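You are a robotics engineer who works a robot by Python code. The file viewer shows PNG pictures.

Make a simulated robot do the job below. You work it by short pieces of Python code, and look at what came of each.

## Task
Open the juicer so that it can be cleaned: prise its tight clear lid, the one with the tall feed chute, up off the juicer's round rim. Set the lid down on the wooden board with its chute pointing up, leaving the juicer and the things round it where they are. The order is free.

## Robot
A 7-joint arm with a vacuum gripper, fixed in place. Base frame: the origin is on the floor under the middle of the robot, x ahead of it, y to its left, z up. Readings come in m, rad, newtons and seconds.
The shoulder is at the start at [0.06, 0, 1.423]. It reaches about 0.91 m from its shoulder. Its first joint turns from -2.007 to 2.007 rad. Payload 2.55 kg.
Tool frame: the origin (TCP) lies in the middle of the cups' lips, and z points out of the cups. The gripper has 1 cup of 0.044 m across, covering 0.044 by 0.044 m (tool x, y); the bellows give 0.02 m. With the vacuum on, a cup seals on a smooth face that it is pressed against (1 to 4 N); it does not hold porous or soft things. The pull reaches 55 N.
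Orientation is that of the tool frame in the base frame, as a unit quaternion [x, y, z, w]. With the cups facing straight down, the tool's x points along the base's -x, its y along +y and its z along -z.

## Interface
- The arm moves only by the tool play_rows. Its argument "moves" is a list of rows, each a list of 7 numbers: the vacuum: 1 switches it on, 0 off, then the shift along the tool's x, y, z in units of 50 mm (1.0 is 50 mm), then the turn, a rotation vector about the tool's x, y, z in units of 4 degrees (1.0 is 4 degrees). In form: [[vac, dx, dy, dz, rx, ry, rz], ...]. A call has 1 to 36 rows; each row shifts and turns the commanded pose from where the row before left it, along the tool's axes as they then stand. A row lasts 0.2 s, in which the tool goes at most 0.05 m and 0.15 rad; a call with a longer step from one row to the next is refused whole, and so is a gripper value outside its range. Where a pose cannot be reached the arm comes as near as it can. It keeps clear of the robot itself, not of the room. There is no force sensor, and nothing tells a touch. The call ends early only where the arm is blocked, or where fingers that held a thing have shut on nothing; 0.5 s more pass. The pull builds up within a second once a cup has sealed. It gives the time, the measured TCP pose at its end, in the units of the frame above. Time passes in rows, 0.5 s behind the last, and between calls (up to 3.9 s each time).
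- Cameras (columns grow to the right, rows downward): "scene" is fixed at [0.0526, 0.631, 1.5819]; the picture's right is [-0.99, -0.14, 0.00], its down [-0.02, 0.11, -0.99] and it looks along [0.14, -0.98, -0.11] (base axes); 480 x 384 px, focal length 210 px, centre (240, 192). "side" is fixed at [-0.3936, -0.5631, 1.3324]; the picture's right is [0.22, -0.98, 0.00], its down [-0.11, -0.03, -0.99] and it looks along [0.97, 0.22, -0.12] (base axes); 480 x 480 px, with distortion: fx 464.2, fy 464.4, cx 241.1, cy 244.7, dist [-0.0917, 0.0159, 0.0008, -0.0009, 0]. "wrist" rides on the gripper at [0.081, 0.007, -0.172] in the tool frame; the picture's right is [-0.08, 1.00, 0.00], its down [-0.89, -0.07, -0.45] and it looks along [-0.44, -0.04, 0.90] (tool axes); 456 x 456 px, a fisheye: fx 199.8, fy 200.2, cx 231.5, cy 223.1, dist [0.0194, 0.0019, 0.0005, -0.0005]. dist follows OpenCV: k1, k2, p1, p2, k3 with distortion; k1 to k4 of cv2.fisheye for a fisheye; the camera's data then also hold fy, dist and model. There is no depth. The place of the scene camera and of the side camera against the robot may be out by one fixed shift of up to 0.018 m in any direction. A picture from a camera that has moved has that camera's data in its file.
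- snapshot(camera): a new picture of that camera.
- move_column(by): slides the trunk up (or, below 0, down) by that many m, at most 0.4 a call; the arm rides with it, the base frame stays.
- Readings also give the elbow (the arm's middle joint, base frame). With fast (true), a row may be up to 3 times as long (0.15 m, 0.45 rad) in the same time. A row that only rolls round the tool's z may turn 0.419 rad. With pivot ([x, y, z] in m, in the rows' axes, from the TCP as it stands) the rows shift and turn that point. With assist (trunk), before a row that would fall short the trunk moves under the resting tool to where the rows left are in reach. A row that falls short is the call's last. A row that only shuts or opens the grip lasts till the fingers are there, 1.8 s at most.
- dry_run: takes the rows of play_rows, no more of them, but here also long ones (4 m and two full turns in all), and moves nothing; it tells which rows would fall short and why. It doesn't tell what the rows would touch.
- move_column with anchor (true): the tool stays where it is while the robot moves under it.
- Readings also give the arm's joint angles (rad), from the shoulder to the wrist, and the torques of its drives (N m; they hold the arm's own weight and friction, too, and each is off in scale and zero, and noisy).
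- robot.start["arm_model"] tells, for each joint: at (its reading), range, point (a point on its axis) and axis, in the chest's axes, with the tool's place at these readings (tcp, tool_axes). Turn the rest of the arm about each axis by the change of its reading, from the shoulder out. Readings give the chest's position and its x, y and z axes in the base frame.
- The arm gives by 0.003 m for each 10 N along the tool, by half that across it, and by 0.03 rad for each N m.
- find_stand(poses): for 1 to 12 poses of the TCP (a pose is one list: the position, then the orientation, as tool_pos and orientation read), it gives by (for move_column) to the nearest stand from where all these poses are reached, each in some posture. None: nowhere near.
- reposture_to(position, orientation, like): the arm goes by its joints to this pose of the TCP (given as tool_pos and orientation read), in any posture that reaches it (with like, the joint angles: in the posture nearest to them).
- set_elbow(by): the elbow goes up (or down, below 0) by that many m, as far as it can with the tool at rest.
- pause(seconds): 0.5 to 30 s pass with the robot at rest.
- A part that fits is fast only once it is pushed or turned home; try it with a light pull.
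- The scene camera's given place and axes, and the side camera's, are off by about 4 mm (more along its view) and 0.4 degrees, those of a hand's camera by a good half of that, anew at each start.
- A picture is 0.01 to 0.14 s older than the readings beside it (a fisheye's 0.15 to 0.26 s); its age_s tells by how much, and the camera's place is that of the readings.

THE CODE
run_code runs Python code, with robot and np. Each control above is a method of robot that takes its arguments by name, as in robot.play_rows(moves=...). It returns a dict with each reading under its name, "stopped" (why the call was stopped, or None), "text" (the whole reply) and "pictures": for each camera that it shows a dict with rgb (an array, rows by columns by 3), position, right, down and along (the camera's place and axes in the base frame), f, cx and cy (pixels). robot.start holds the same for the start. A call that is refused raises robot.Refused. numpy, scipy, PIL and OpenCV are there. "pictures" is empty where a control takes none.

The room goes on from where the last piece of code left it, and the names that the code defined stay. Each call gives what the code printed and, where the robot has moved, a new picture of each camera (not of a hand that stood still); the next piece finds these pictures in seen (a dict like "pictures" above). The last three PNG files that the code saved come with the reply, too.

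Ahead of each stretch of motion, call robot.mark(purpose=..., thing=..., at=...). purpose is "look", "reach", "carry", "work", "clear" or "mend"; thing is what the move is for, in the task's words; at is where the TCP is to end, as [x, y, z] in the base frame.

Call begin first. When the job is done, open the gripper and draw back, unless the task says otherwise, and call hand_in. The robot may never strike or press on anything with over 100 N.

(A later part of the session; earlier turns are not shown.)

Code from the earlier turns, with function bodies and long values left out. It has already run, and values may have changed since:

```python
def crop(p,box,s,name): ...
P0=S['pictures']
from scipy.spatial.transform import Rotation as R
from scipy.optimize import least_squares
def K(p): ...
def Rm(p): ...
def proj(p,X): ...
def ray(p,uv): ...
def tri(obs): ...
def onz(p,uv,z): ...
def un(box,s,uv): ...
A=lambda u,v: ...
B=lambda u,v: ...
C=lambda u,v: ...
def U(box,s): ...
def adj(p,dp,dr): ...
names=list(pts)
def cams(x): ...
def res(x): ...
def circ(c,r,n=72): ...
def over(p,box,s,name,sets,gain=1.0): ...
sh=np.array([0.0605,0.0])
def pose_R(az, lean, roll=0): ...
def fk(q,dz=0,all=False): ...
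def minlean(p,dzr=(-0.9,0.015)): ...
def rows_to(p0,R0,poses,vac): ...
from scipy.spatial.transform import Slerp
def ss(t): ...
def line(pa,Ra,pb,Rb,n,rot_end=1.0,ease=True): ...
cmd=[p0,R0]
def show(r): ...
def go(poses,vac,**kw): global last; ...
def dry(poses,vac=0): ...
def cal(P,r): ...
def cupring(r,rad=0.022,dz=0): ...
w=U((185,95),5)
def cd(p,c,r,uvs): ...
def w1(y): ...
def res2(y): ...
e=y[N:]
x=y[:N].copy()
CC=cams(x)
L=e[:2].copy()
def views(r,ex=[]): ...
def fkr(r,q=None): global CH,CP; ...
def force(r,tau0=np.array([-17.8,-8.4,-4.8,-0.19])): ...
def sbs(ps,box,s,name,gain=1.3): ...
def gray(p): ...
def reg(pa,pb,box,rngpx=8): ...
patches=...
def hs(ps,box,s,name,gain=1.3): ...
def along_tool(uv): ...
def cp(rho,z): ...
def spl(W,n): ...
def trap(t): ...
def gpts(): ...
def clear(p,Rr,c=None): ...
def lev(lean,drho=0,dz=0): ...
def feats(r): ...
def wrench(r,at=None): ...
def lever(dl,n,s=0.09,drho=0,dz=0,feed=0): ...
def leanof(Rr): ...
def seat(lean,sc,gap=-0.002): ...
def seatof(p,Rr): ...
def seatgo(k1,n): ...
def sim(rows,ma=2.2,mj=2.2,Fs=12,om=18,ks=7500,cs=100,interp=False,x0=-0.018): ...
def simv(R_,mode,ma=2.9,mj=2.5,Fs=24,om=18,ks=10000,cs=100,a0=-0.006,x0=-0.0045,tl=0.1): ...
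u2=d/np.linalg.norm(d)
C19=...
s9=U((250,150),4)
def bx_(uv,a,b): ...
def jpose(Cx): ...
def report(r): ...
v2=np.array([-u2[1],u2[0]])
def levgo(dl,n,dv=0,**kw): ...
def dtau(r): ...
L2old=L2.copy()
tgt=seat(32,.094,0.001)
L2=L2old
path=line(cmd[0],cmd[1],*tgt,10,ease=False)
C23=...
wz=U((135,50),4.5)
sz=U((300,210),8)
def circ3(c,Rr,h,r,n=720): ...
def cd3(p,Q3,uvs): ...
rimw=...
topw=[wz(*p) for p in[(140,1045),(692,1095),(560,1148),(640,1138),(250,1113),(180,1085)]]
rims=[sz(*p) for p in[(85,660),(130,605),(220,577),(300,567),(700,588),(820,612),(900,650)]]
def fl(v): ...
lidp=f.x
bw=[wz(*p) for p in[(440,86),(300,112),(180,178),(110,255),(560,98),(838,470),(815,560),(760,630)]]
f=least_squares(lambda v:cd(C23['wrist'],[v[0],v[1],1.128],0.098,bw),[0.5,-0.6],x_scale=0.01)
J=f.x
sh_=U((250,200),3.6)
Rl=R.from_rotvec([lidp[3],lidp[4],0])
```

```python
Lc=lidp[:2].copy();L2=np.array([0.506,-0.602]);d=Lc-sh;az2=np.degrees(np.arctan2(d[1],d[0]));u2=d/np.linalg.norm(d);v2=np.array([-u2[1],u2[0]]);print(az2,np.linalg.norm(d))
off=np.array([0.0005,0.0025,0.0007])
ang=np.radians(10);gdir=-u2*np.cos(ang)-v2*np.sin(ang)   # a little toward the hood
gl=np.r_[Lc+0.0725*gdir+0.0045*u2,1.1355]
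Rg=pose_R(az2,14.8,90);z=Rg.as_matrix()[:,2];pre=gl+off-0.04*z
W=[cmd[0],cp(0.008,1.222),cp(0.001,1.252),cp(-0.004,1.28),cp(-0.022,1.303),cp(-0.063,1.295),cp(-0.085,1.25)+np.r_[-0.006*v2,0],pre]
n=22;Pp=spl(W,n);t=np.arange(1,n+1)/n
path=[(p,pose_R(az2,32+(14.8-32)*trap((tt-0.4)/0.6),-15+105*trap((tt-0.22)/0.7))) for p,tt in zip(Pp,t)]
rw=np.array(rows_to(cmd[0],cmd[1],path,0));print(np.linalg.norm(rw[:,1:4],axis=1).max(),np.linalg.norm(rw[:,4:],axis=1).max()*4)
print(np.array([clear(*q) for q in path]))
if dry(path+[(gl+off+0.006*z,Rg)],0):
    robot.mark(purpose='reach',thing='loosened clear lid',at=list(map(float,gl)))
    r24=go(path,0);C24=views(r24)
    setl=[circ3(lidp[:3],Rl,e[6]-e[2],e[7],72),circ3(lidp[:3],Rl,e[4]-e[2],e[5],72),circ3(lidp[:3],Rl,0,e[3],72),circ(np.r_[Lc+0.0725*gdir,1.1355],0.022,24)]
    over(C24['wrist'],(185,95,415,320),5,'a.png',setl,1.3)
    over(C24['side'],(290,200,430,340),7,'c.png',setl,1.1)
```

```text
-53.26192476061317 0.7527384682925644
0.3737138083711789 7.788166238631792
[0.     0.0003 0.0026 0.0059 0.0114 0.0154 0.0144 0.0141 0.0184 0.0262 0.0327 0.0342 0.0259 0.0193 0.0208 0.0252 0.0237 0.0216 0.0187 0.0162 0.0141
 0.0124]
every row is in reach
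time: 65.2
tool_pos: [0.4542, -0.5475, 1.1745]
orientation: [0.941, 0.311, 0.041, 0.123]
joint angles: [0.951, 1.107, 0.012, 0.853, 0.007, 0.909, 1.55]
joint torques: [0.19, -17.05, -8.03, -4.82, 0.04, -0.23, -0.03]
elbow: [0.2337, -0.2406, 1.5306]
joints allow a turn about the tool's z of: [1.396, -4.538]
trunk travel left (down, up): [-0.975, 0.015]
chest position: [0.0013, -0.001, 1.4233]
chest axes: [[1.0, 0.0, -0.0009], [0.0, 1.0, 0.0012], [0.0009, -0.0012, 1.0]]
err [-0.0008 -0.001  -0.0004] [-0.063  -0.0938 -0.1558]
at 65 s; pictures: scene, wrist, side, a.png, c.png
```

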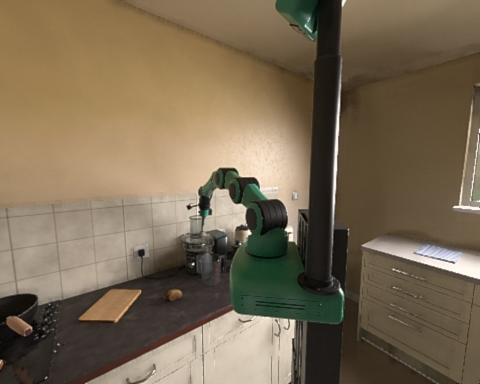

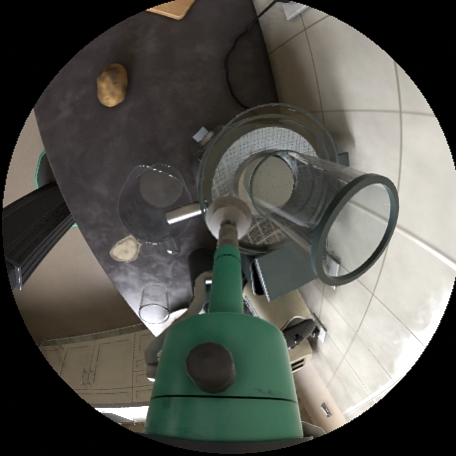

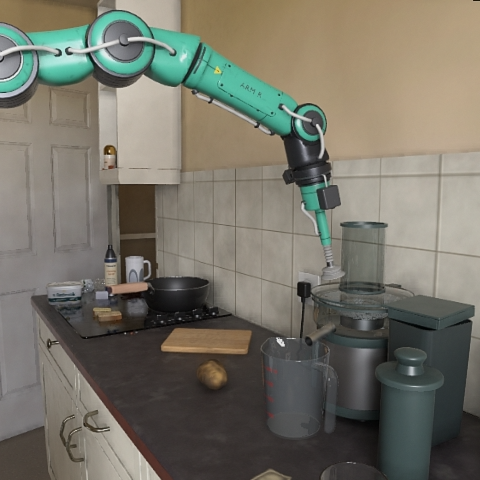

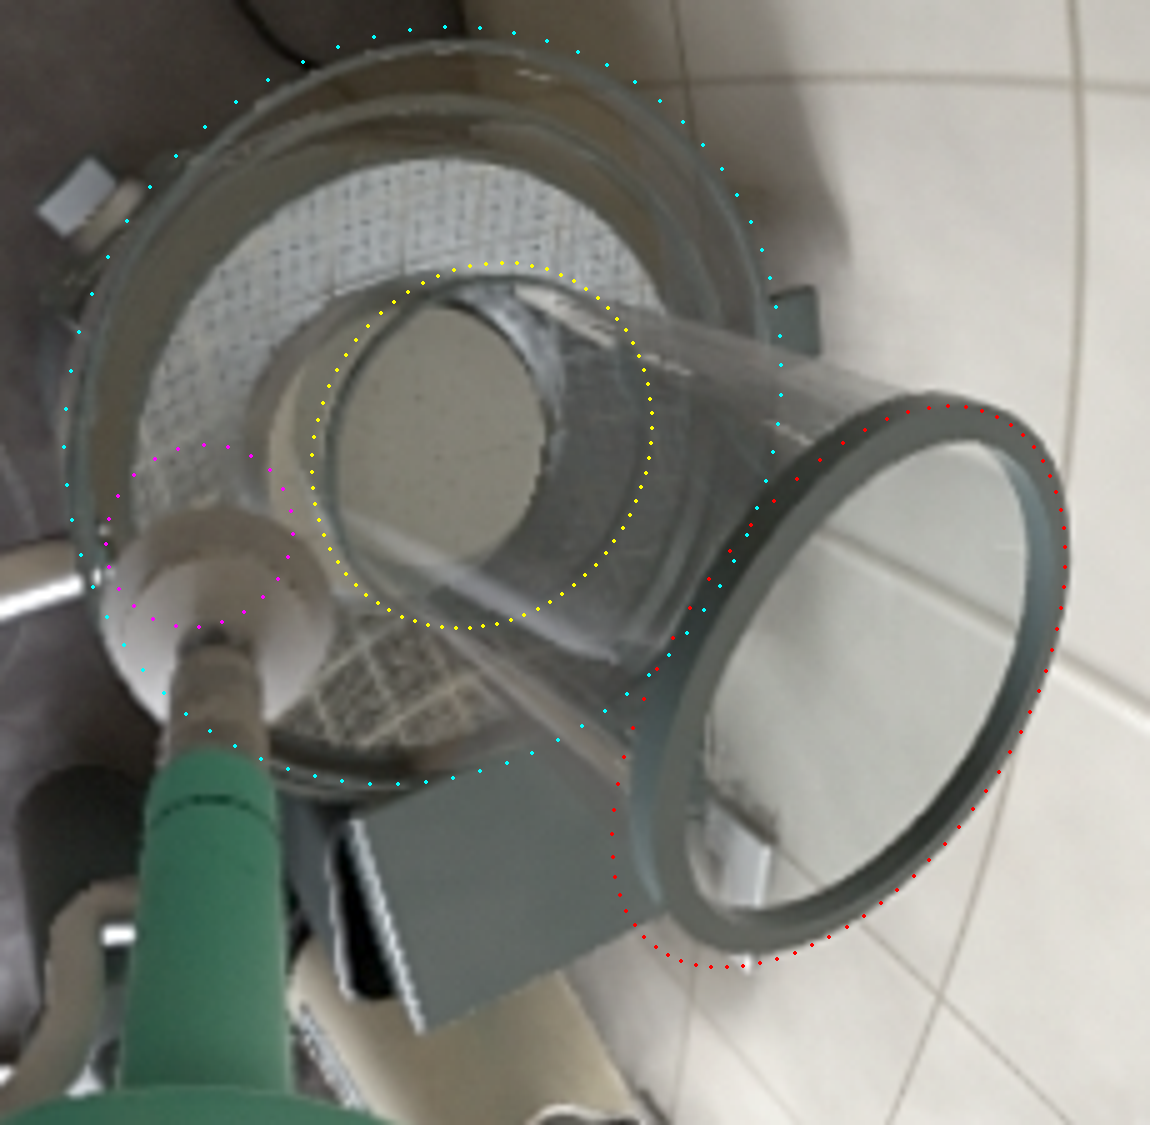

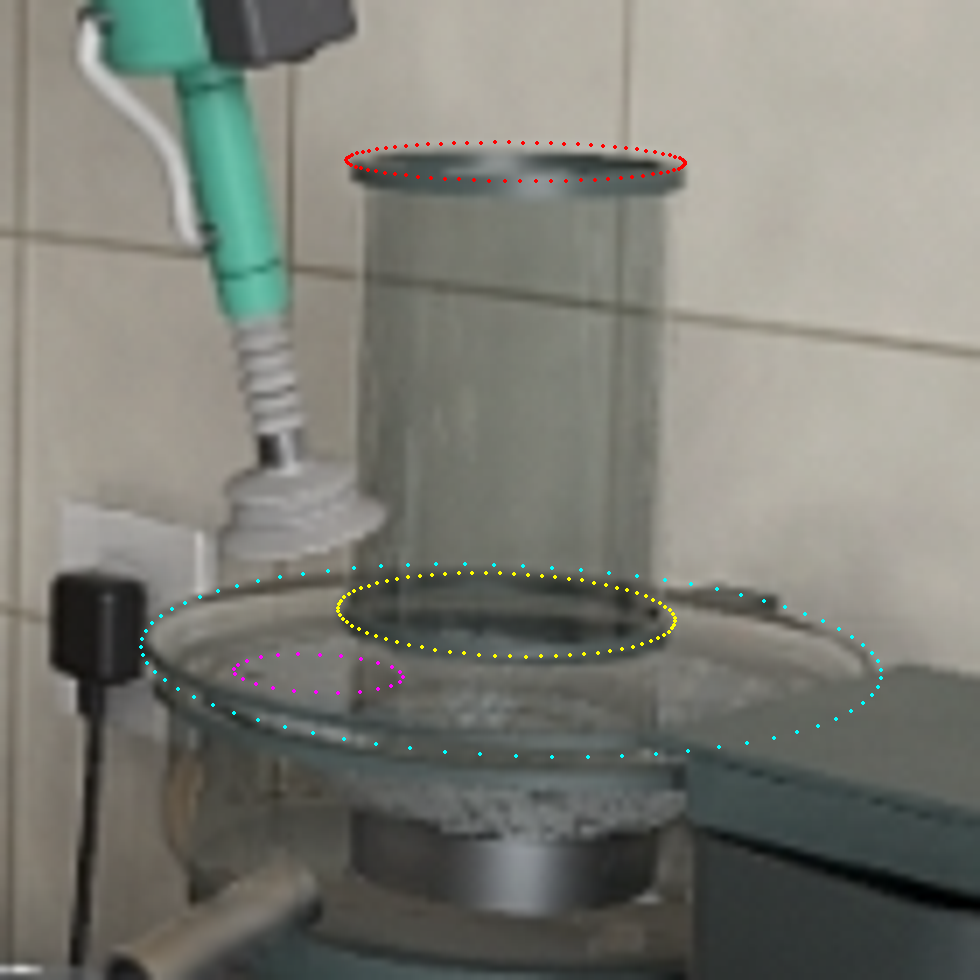

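```python
rim24=[w(*p) for p in [(450,38),(560,57),(640,108),(710,190),(758,280),(770,350),(350,52),(260,100),(190,158),(120,260),(85,370),(76,460),(85,550)]]
top24=[w(*p) for p in [(935,391),(1025,428),(1069,550),(1040,690),(960,820),(860,910),(745,952),(655,830),(715,630),(825,468)]]
f=least_squares(lambda v:np.r_[cd(C24['wrist'],[v[0],v[1],e[2]+v[2]],e[3],rim24),0.5*cd(C24['wrist'],[v[0],v[1],e[6]+v[2]],e[7],top24)],[*Lc,0],x_scale=0.01);print(f.x,f.fun.round(1))
print(reg(P0['side'],C24['side'],patches['ctopR']),proj(C24['side'],[*f.x[:2],1.265+f.x[2]])-proj(C24['side'],[*L,1.265]))
Lc=f.x[:2].copy();off=cmd[0]-np.array(r24['tool_pos'])
gl=np.r_[Lc+0.072*gdir+0.005*u2,1.1375+max(f.x[2],-0.003)]
path=line(cmd[0],cmd[1],gl+off+0.006*z,Rg,7)
if abs(f.x[2])<0.006 and dry(path,1):
    robot.mark(purpose='reach',thing='loosened clear lid',at=list(map(float,gl)))
    r25=go(path,1);r25=robot.pause(seconds=0.6);print(r25['text']);force(r25);C25=views(r25)
    over(C25['wrist'],(165,75,415,305),4.5,'a.png',[],1.3)
    over(C25['side'],(290,200,430,340),7,'c.png',[],1.1)
```

```text
[ 0.5096 -0.6061 -0.0017] [ 0.6  0.6 -0.7 -1.3  0.1  0.1  1.   0.1  0.3 -0.  -0.6 -0.5  0.   0.1 -0.9  0.1  0.2 -0.2 -0.3  0.3  0.1 -0.7 -0.6]
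[3.13 0.33 0.99] [[4.7617 1.1672]]
every row is in reach
time: 67.1
tool_pos: [0.4593, -0.5605, 1.1352]
orientation: [0.941, 0.311, 0.043, 0.124]
joint angles: [0.953, 1.316, -0.038, 0.653, 0.009, 0.951, 1.548]
joint torques: [-4.46, 1.48, 3.18, 4.57, 2.18, 0.27, -0.02]
elbow: [0.2396, -0.2538, 1.4752]
joints allow a turn about the tool's z of: [1.396, -4.538]
trunk travel left (down, up): [-0.975, 0.015]
chest position: [-0.0039, 0.0006, 1.4231]
chest axes: [[1.0, 0.0001, 0.0026], [-0.0001, 1.0, -0.0011], [-0.0026, 0.0011, 1.0]]
err [-0.0026  0.0004  0.0048] [-0.0992 -0.3453 -0.1324]
time: 67.7
tool_pos: [0.4593, -0.5604, 1.1353]
orientation: [0.941, 0.311, 0.043, 0.123]
joint angles: [0.951, 1.321, -0.042, 0.648, 0.009, 0.956, 1.548]
joint torques: [-4.27, 1.86, 3.14, 4.4, 2.3, 0.33, -0.07]
elbow: [0.2401, -0.2557, 1.4745]
trunk travel left (down, up): [-0.975, 0.015]
chest position: [-0.004, 0.0007, 1.4231]
chest axes: [[1.0, -0.0001, 0.0027], [0.0001, 1.0, -0.0012], [-0.0027, 0.0012, 1.0]]
push down, push inward [29.9021 -7.828 ] res [ 1.245  -2.025   0.5215  0.4849] | w/o j6 [ 32.1477 -11.9425] [ 0.884  -1.8839  1.0688  1.4126]
at 68 s; pictures: scene, wrist, side, a.png, c.png
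```

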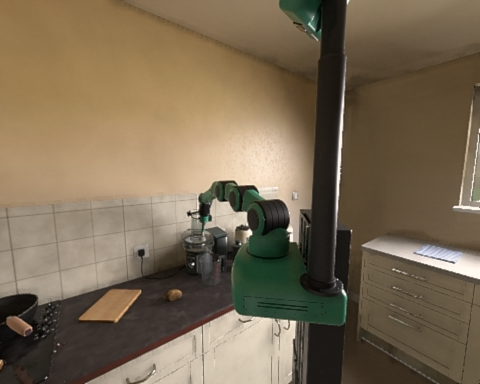

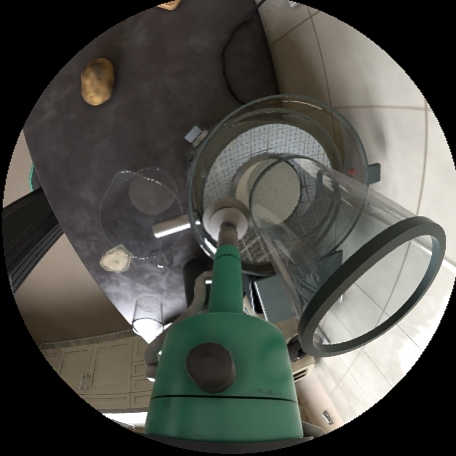

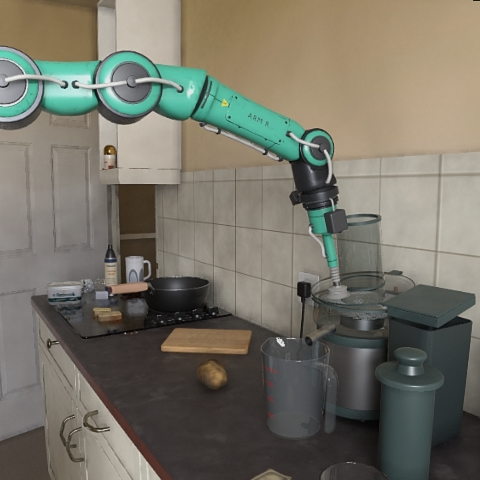

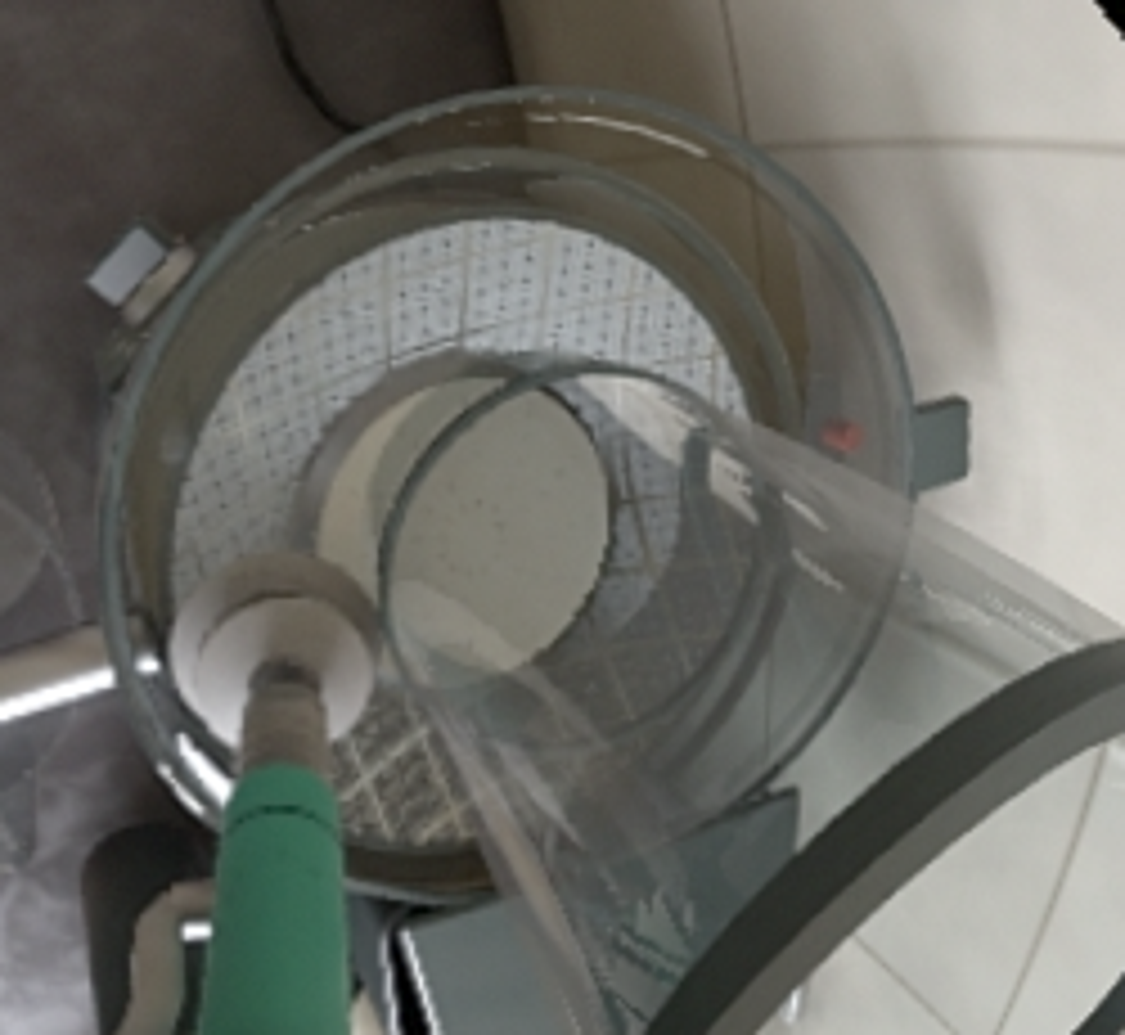

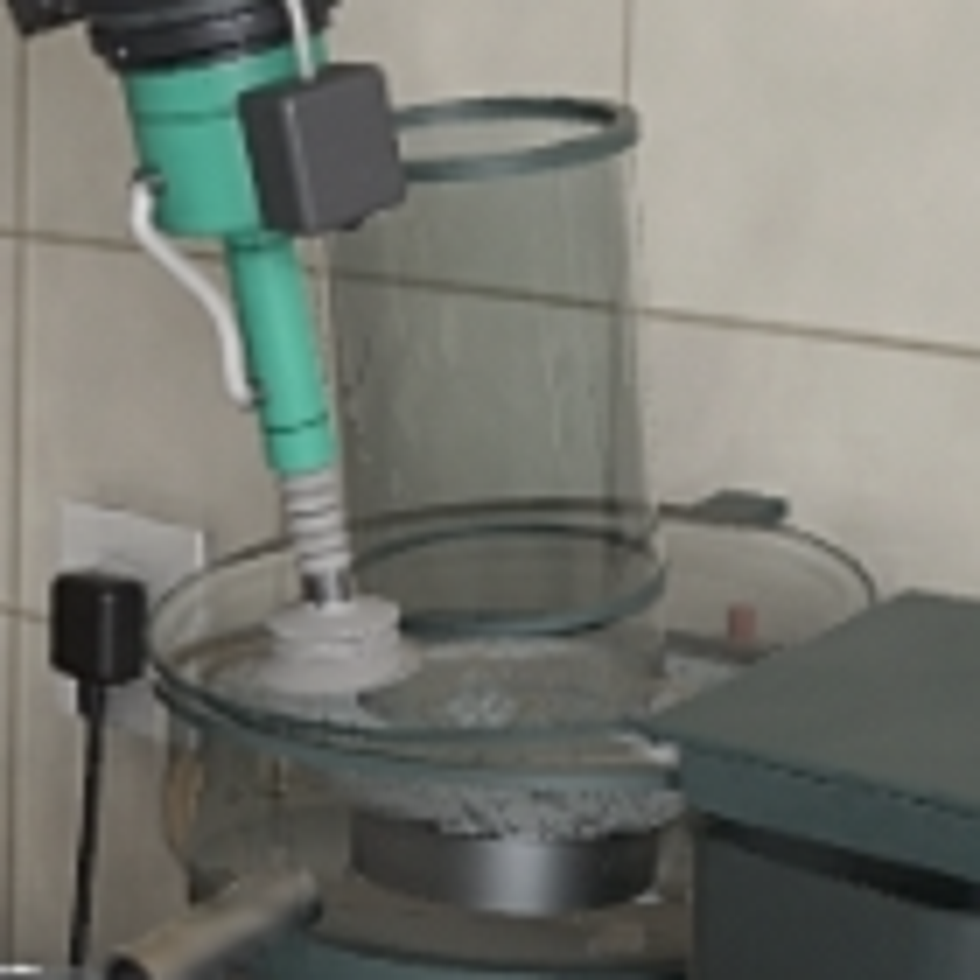

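```python
W=[cmd[0],cmd[0]+np.r_[-0.002*u2,0.025],cmd[0]+np.r_[-0.010*u2+0.002*v2,0.055],cmd[0]+np.r_[-0.024*u2+0.012*v2,0.08]]
Pp=spl(W,10);path=[(p,pose_R(az2,14.8+0.7*min(1,(i+1)/4),90)) for i,p in enumerate(Pp)]
if dry(path,1):
    robot.mark(purpose='carry',thing='clear lid, to the wooden board',at=[0.715,-0.19,0.945])
    r26=go(path,1);force(r26);C26=views(r26)
    over(C26['wrist'],(165,75,435,335),4,'a.png',[],1.3)
    over(C26['side'],(270,150,480,350),5,'c.png',[],1.1)
```

```text
every row is in reach
time: 70.8
tool_pos: [0.4566, -0.5362, 1.2101]
orientation: [0.941, 0.312, 0.042, 0.127]
joint angles: [0.932, 1.047, 0.009, 0.871, 0.002, 0.949, 1.567]
joint torques: [-4.27, -1.29, 1.02, 1.47, 2.6, -1.31, -0.14]
elbow: [0.2337, -0.2343, 1.5482]
joints allow a turn about the tool's z of: [1.396, -4.538]
trunk travel left (down, up): [-0.975, 0.015]
chest position: [-0.0048, 0.0025, 1.423]
chest axes: [[1.0, 0.0, 0.0034], [0.0, 1.0, -0.0019], [-0.0034, 0.0019, 1.0]]
err [-0.0005 -0.0017 -0.0003] [ 0.0982  0.0878 -0.0525]
push down, push inward [ 27.5536 -13.4389] res [ 0.8915 -1.4011  0.3178  0.4242] | w/o j6 [ 28.7799 -16.0304] [ 0.6224 -1.2993  0.7289  1.0177]
at 71 s; pictures: scene, wrist, side, a.png, c.png
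```

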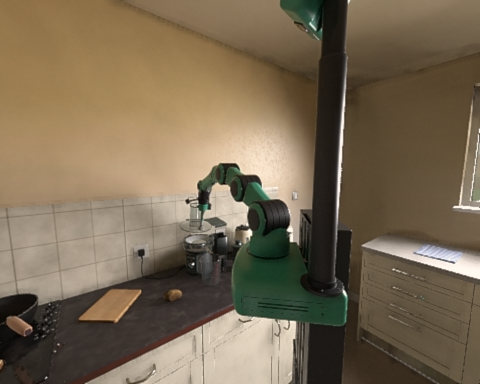

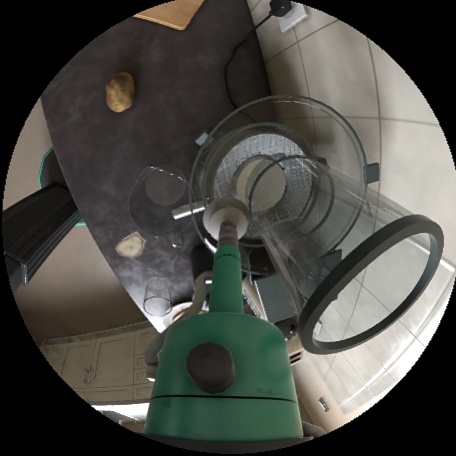

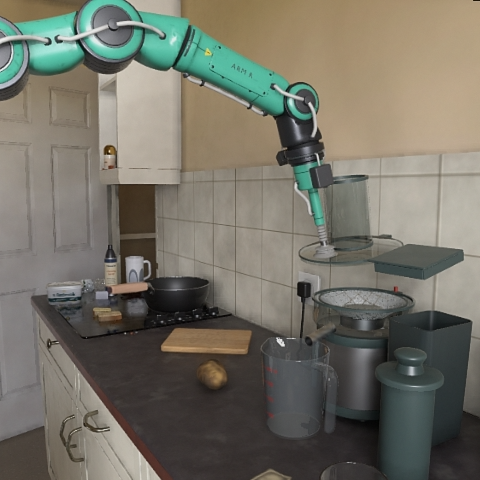

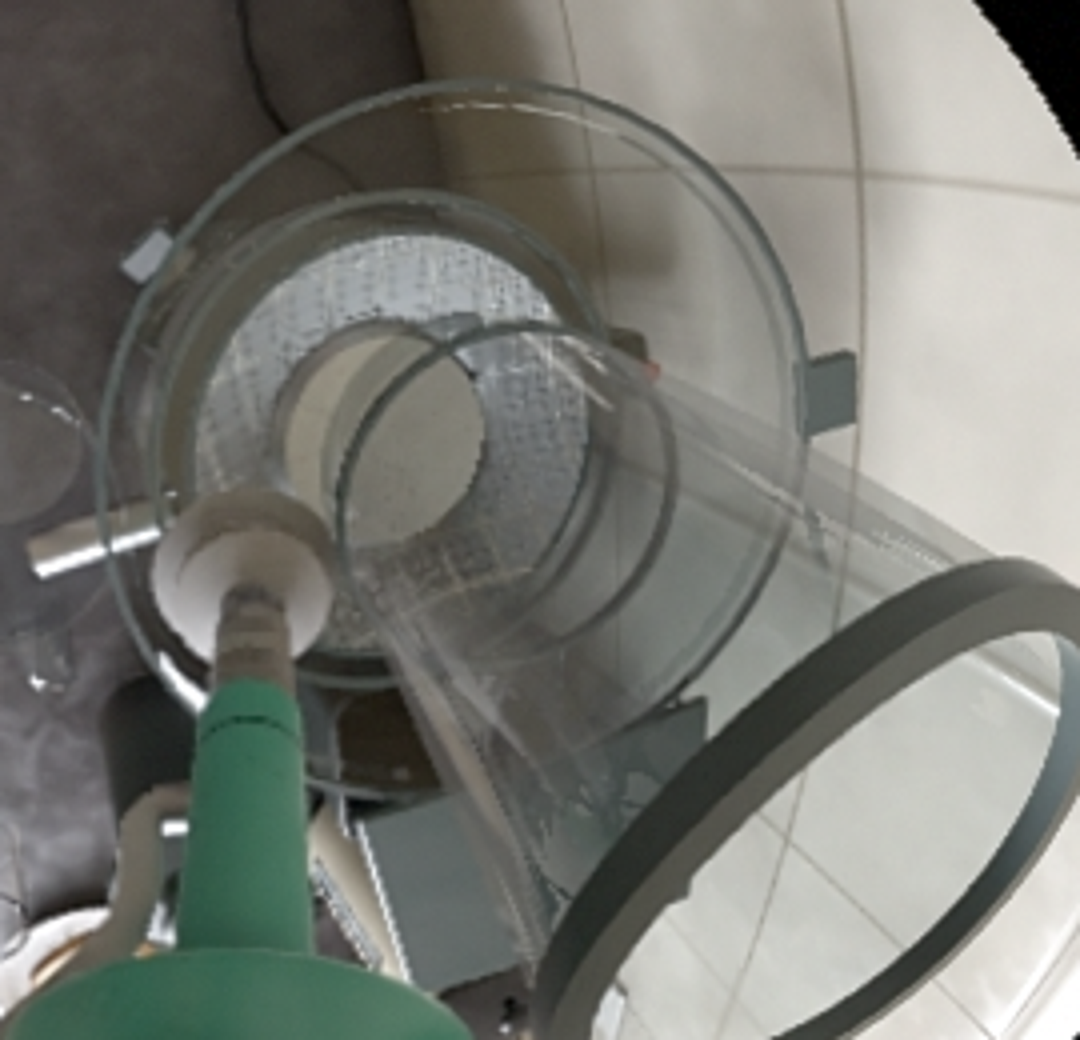

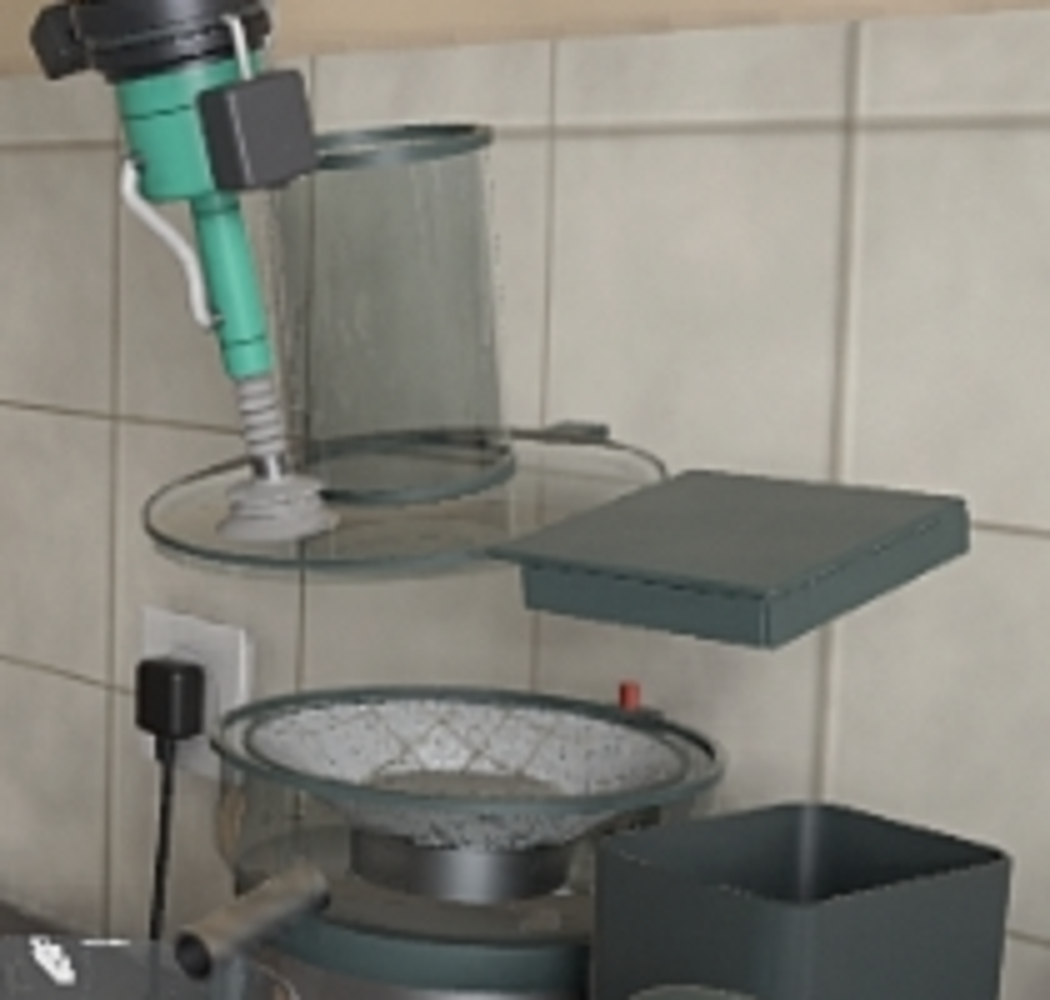

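```python
w6=U((165,75),4);s6=U((270,150),5)
rimw=[w6(*p) for p in[(490,77),(600,93),(700,150),(770,240),(806,350),(808,480),(770,610),(700,692),(380,95),(270,150),(180,235),(115,370),(96,480),(115,615),(360,797)]]
rims=[s6(*p) for p in[(143,522),(170,488),(215,466),(545,429),(630,442),(667,470)]]
def fl(v):
    Rr=R.from_rotvec([v[3],v[4],0]);c=v[:3]
    return np.r_[cd3(C26['wrist'],circ3(c,Rr,0,0.0985),rimw),cd3(C26['side'],circ3(c,Rr,0,0.0985),rims)*2,
      2*cd3(C26['side'],circ3(c,Rr,e[6]-e[2],e[7]),[s6(493,130),s6(440,123),s6(350,132)]),2*cd3(C26['side'],circ3(c,Rr,e[4]-e[2],0.043),[s6(514,460),s6(400,497),s6(420,437)])]
f=least_squares(fl,[0.507,-0.585,1.215,-0.1,-0.1],x_scale=0.01);lp=f.x;print(lp[:3],np.degrees(lp[3:]),f.fun.round(1))
Rl=R.from_rotvec([lp[3],lp[4],0]);nl=Rl.apply([0,0,1]);print('tilt out/left',np.degrees([nl[:2]@u2,nl[:2]@v2]))
def onpl(p,uv,h):
    d=ray(p,uv);return p['position']+d*((lp[:3]+h*nl-p['position'])@nl)/(d@nl)
tabp=tri([(C26['wrist'],w6(857,387)),(C26['side'],s6(590,424))]);print('tab',tabp,Rl.inv().apply(tabp[0]-lp[:3]))
hc=[tri([(C26['wrist'],w6(358,822)),(C26['side'],s6(487,551))])[0],tri([(C26['wrist'],w6(706,697)),(C26['side'],s6(690,469))])[0],tri([(C26['wrist'],w6(412,1000)),(C26['side'],s6(770,592))])[0]]
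print([Rl.inv().apply(h-lp[:3]) for h in hc])
tl=Rl.inv().apply(tabp[0]-lp[:3]);yaw=np.arctan2(tl[1],tl[0]);print('tab azimuth',np.degrees(yaw))
Rlid=Rl*R.from_euler('z',yaw)   # x toward the tab, hood toward -y
Rt26=R.from_quat(r26['orientation']);rel_R=Rt26.inv()*Rlid;rel_p=Rt26.inv().apply(lp[:3]-r26['tool_pos']);print(rel_p,rel_R.as_matrix())
over(C26['side'],(290,220,410,285),9,'c.png',[],0.8)
```

```text
[ 0.5031 -0.5787  1.2189] [-6.7608 -8.1945] [ 0.6  1.4  1.2  0.1 -0.6  0.5  3.7  2.7  0.2 -0.1  0.1 -0.8  0.2  2.6  1.1  0.6  0.4  0.7 -0.2  0.6 -1.   1.8 -2.1 -2.5 -0.5  0.5 -0.2]
tilt out/left [-10.2605  -2.5084]
tab (array([ 0.592 , -0.655 ,  1.2383]), [array([-0., -0.]), array([ 0., -0.])]) [ 0.0902 -0.0773 -0.0026]
[array([-0.1018, -0.0275,  0.0053]), array([-0.0127, -0.1044,  0.0027]), array([-0.1722, -0.108 ,  0.0064])]
tab azimuth -40.60588581641088
[0.0119 0.062  0.0079] [[ 0.2159  0.9754 -0.0441]
 [ 0.9734 -0.2115  0.0879]
 [ 0.0764 -0.0619 -0.9952]]
at 71 s; pictures: c.png
```

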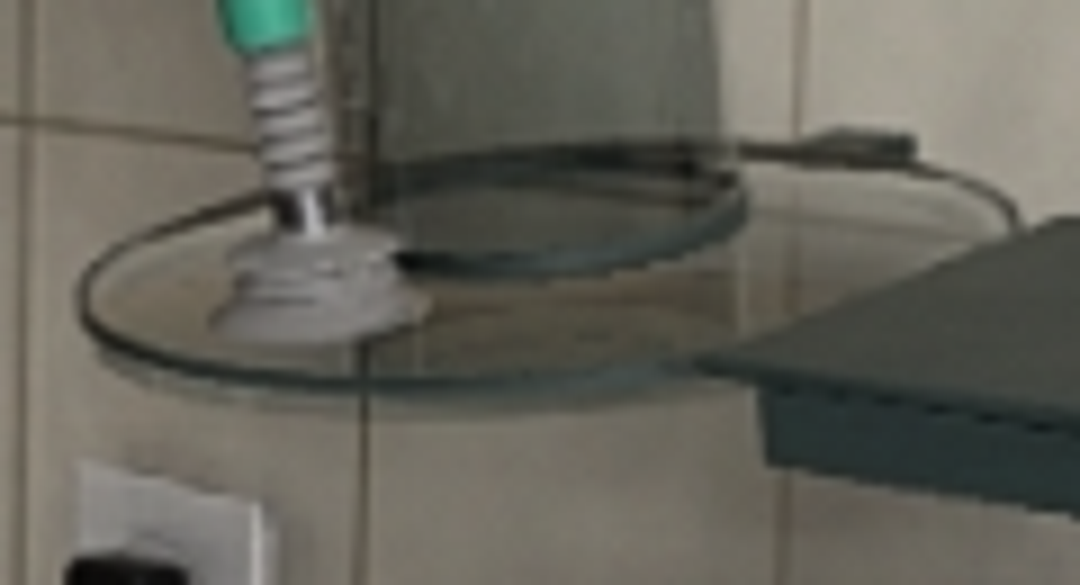

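```python
Bq=np.array([x[21+3*names.index(n_):24+3*names.index(n_)] for n_ in('bFR','bBR','bBL','bFL')]);Bc=Bq.mean(0)
lng=(Bq[3]+Bq[2]-Bq[0]-Bq[1])[:2];lng/=np.linalg.norm(lng);srt=np.array([lng[1],-lng[0]]);print(Bc,lng)
def place_pose(c,tilt,tabaz=2,left=1.0):
    u=c[:2]-sh;u/=np.linalg.norm(u);v=np.array([-u[1],u[0]])
    Rd=R.from_rotvec(np.r_[-np.radians(tilt)*v-np.radians(left)*u,0])*R.from_euler('z',tabaz,degrees=True)
    Rt=Rd*rel_R.inv();return c-Rt.apply(rel_p),Rt,Rd
cT=np.r_[Bc[:2]+0.022*lng-0.014*srt,Bc[2]+0.016]
for tilt in(4,5,6,7,8):
    p,Rt,Rd=place_pose(cT,tilt);print(tilt,p,leanof(Rt),minlean(p))
LP=np.vstack([circ([0,0,0],0.099,36),circ([0,0,-.009],0.09,36),circ([0,0,.136],0.045,12),[[.122,.012,0],[.122,-.012,0]],[[a,-b,c] for a in(-.061,0,.061) for b in(.105,.15,.21) for c in(.005,-.015)]])
def wall_clear(p,Rt):
    X=p+Rt.apply(rel_p+rel_R.apply(LP));w_=((np.array([0.511,-0.796])-X[:,:2])@np.array([.7066,-.7076])).min()
    m=np.linalg.norm(X[:,:2]-J,axis=1)<0.135;jz=X[m,2].min()-1.145 if m.any() else 9
    return round(w_,3),round(jz,3),round(np.linalg.norm(X-[0.80,-0.464,1.07],axis=1).min(),3)
pT,RT,_=place_pose(cT,6.5)
pAbove=pT+[0,0,0.165]
def pol(p): return np.array([np.arctan2(p[1]-sh[1],p[0]-sh[0])*0.65,np.linalg.norm(p[:2]-sh),p[2]])
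a0,a1_=pol(cmd[0]),pol(pAbove)
Wp=[a0,[a0[0]+0.3*(a1_[0]-a0[0]),0.640,1.218],[a0[0]+0.62*(a1_[0]-a0[0]),0.643,1.205],[a0[0]+0.9*(a1_[0]-a0[0]),a1_[1]-0.012,1.155],a1_]
n=20;Q=spl(Wp,n);Pp=np.c_[sh[0]+Q[:,1]*np.cos(Q[:,0]/.65),sh[1]+Q[:,1]*np.sin(Q[:,0]/.65),Q[:,2]]
sl=Slerp([0,1],R.concatenate([R.from_euler('z',-a0[0]/.65)*cmd[1],R.from_euler('z',-a1_[0]/.65)*RT]))
path=[(p,R.from_euler('z',q[0]/.65)*sl(float(np.clip((q[0]-a0[0])/(a1_[0]-a0[0]),0,1)))) for p,q in zip(Pp,Q)]
print([tuple(map(float,wall_clear(*q))) for q in path]);ok=dry(path,1)
```

```text
[ 0.7912 -0.2085  0.9244] [-0.1323  0.9912]
4 [ 0.7109 -0.1887  0.9394] 9.740906751816755 (np.float64(11.6), array([ 1.5709, -0.2247,  0.6332,  0.9599, -0.1228,  0.2806]), True)
5 [ 0.7109 -0.1888  0.9383] 10.692413464767421 (np.float64(11.6), array([ 1.5709, -0.2247,  0.6331,  0.9599, -0.124 ,  0.2806]), True)
6 [ 0.7109 -0.1888  0.9372] 11.652004706634447 (np.float64(11.6), array([ 1.5709, -0.2247,  0.633 ,  0.9599, -0.1251,  0.2806]), True)
7 [ 0.711  -0.1888  0.9362] 12.617836031665956 (np.float64(11.6), array([ 1.5709, -0.2247,  0.6328,  0.9599, -0.1262,  0.2807]), True)
8 [ 0.7111 -0.1888  0.9351] 13.588576842703514 (np.float64(11.6), array([ 1.5709, -0.2247,  0.6326,  0.9599, -0.1274,  0.2807]), True)
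[(0.041, 0.049, 0.262), (0.043, 0.05, 0.252), (0.045, 0.052, 0.241), (0.049, 0.054, 0.229), (0.054, 0.055, 0.217), (0.06, 0.057, 0.205), (0.058, 0.057, 0.195), (0.054, 0.056, 0.186), (0.05, 0.055, 0.178), (0.046, 0.052, 0.172), (0.043, 0.049, 0.165), (0.041, 0.043, 0.15), (0.041, 9.0, 0.134), (0.041, 9.0, 0.121), (0.042, 9.0, 0.103), (0.043, 9.0, 0.091), (0.045, 9.0, 0.084), (0.046, 9.0, 0.078), (0.047, 9.0, 0.075), (0.048, 9.0, 0.074)]
would fall short: row 20 (row 20: joint 6 at its end (1 is at the shoulder); short by 0.011 m and 0.017 rad; no clear posture reaches the last pose from here; it does with the tool turned by [0.14, -0.209, 0.052] rad about the base axes; with assist the robot looks for a place from which the rows are in reach)
at 71 s; pictures: scene, wrist, side
```

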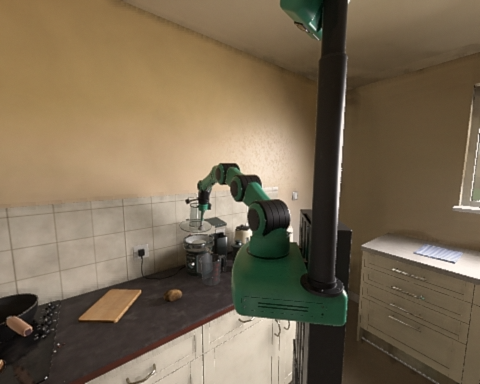

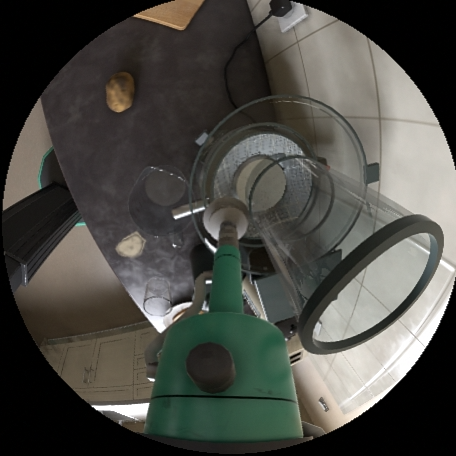

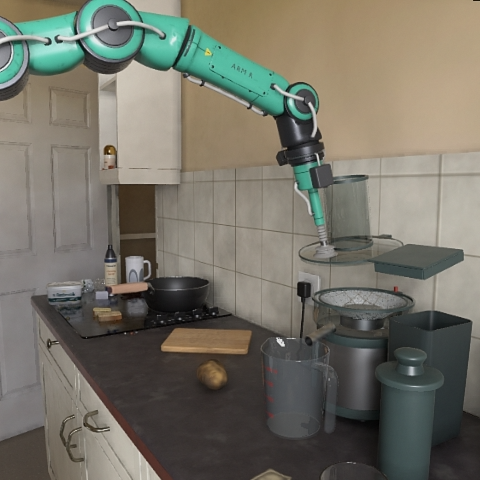

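```python
cT=np.r_[Bc[:2]+0.022*lng-0.016*srt,Bc[2]+0.018]
pT,RT,_=place_pose(cT,7.0);pAbove=pT+[0,0,0.16]
a1_=pol(pAbove)
Wp=[a0,[a0[0]+0.3*(a1_[0]-a0[0]),0.640,1.218],[a0[0]+0.62*(a1_[0]-a0[0]),0.643,1.205],[a0[0]+0.9*(a1_[0]-a0[0]),a1_[1]-0.012,1.155],a1_]
n=18;Q=spl(Wp,n);Pp=np.c_[sh[0]+Q[:,1]*np.cos(Q[:,0]/.65),sh[1]+Q[:,1]*np.sin(Q[:,0]/.65),Q[:,2]]
sl=Slerp([0,1],R.concatenate([R.from_euler('z',-a0[0]/.65)*cmd[1],R.from_euler('z',-a1_[0]/.65)*RT]))
path=[(p,R.from_euler('z',q[0]/.65)*sl(float(np.clip((q[0]-a0[0])/(a1_[0]-a0[0]),0,1)))) for p,q in zip(Pp,Q)]
print(np.array([wall_clear(*q) for q in path]).min(0))
if dry(path,1):
    robot.mark(purpose='carry',thing='clear lid, to the wooden board',at=list(map(float,pT)))
    r27=go(path,1)
    if r27['stopped'] is None and np.linalg.norm(np.array(r27['tool_pos'])-cmd[0])<0.01:
        r28=robot.move_column(by=-0.115);print(r28['text']);cmd[0]=cmd[0]+[0,0,-0.115]
    else: r28=r27
    C28=views(r28)
    Rt=R.from_quat(r28['orientation']);X=np.array(r28['tool_pos'])+Rt.apply(rel_p+rel_R.apply(LP))
    Bo=np.vstack([np.linspace(Bq[i],Bq[(i+1)%4],12) for i in range(4)])
    over(C28['wrist'],(150,60,430,340),4,'a.png',[Bo],1.2)
    over(C28['side'],(130,220,310,400),6,'b.png',[Bo,X],1.2)
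    over(C28['scene'],(60,230,190,340),8,'c.png',[Bo],1.2)
```

```text
[0.041 0.049 0.073]
every row is in reach
time: 75.7
tool_pos: [0.709, -0.1907, 1.0997]
orientation: [0.764, 0.635, 0.039, 0.103]
joint angles: [0.265, 1.393, -0.026, 0.586, -0.066, 0.976, 1.522]
joint torques: [-4.0, -1.3, 0.91, 1.95, 2.6, -1.1, -0.05]
elbow: [0.3621, -0.0802, 1.4491]
joints allow a turn about the tool's z of: [1.396, -4.538]
trunk travel left (down, up): [-0.975, 0.015]
chest position: [-0.0052, 0.0023, 1.4246]
chest axes: [[1.0, 0.0, 0.003], [0.0, 1.0, -0.0005], [-0.003, 0.0005, 1.0]]
err [-0.     -0.0016  0.0015] [-0.0513 -0.0098 -0.0885]
time: 77.9
tool_pos: [0.7097, -0.191, 0.9843]
orientation: [0.764, 0.635, 0.039, 0.103]
joint angles: [0.265, 1.391, -0.014, 0.576, -0.066, 0.976, 1.522]
joint torques: [-3.78, -1.1, 0.87, 1.82, 2.64, -1.05, -0.11]
elbow: [0.3639, -0.0825, 1.335]
trunk travel left (down, up): [-0.86, 0.13]
chest position: [-0.0036, 0.0013, 1.3108]
chest axes: [[1.0, 0.0, 0.0028], [0.0, 1.0, -0.0006], [-0.0028, 0.0006, 1.0]]
at 78 s; pictures: scene, wrist, side, a.png, b.png, c.png
```

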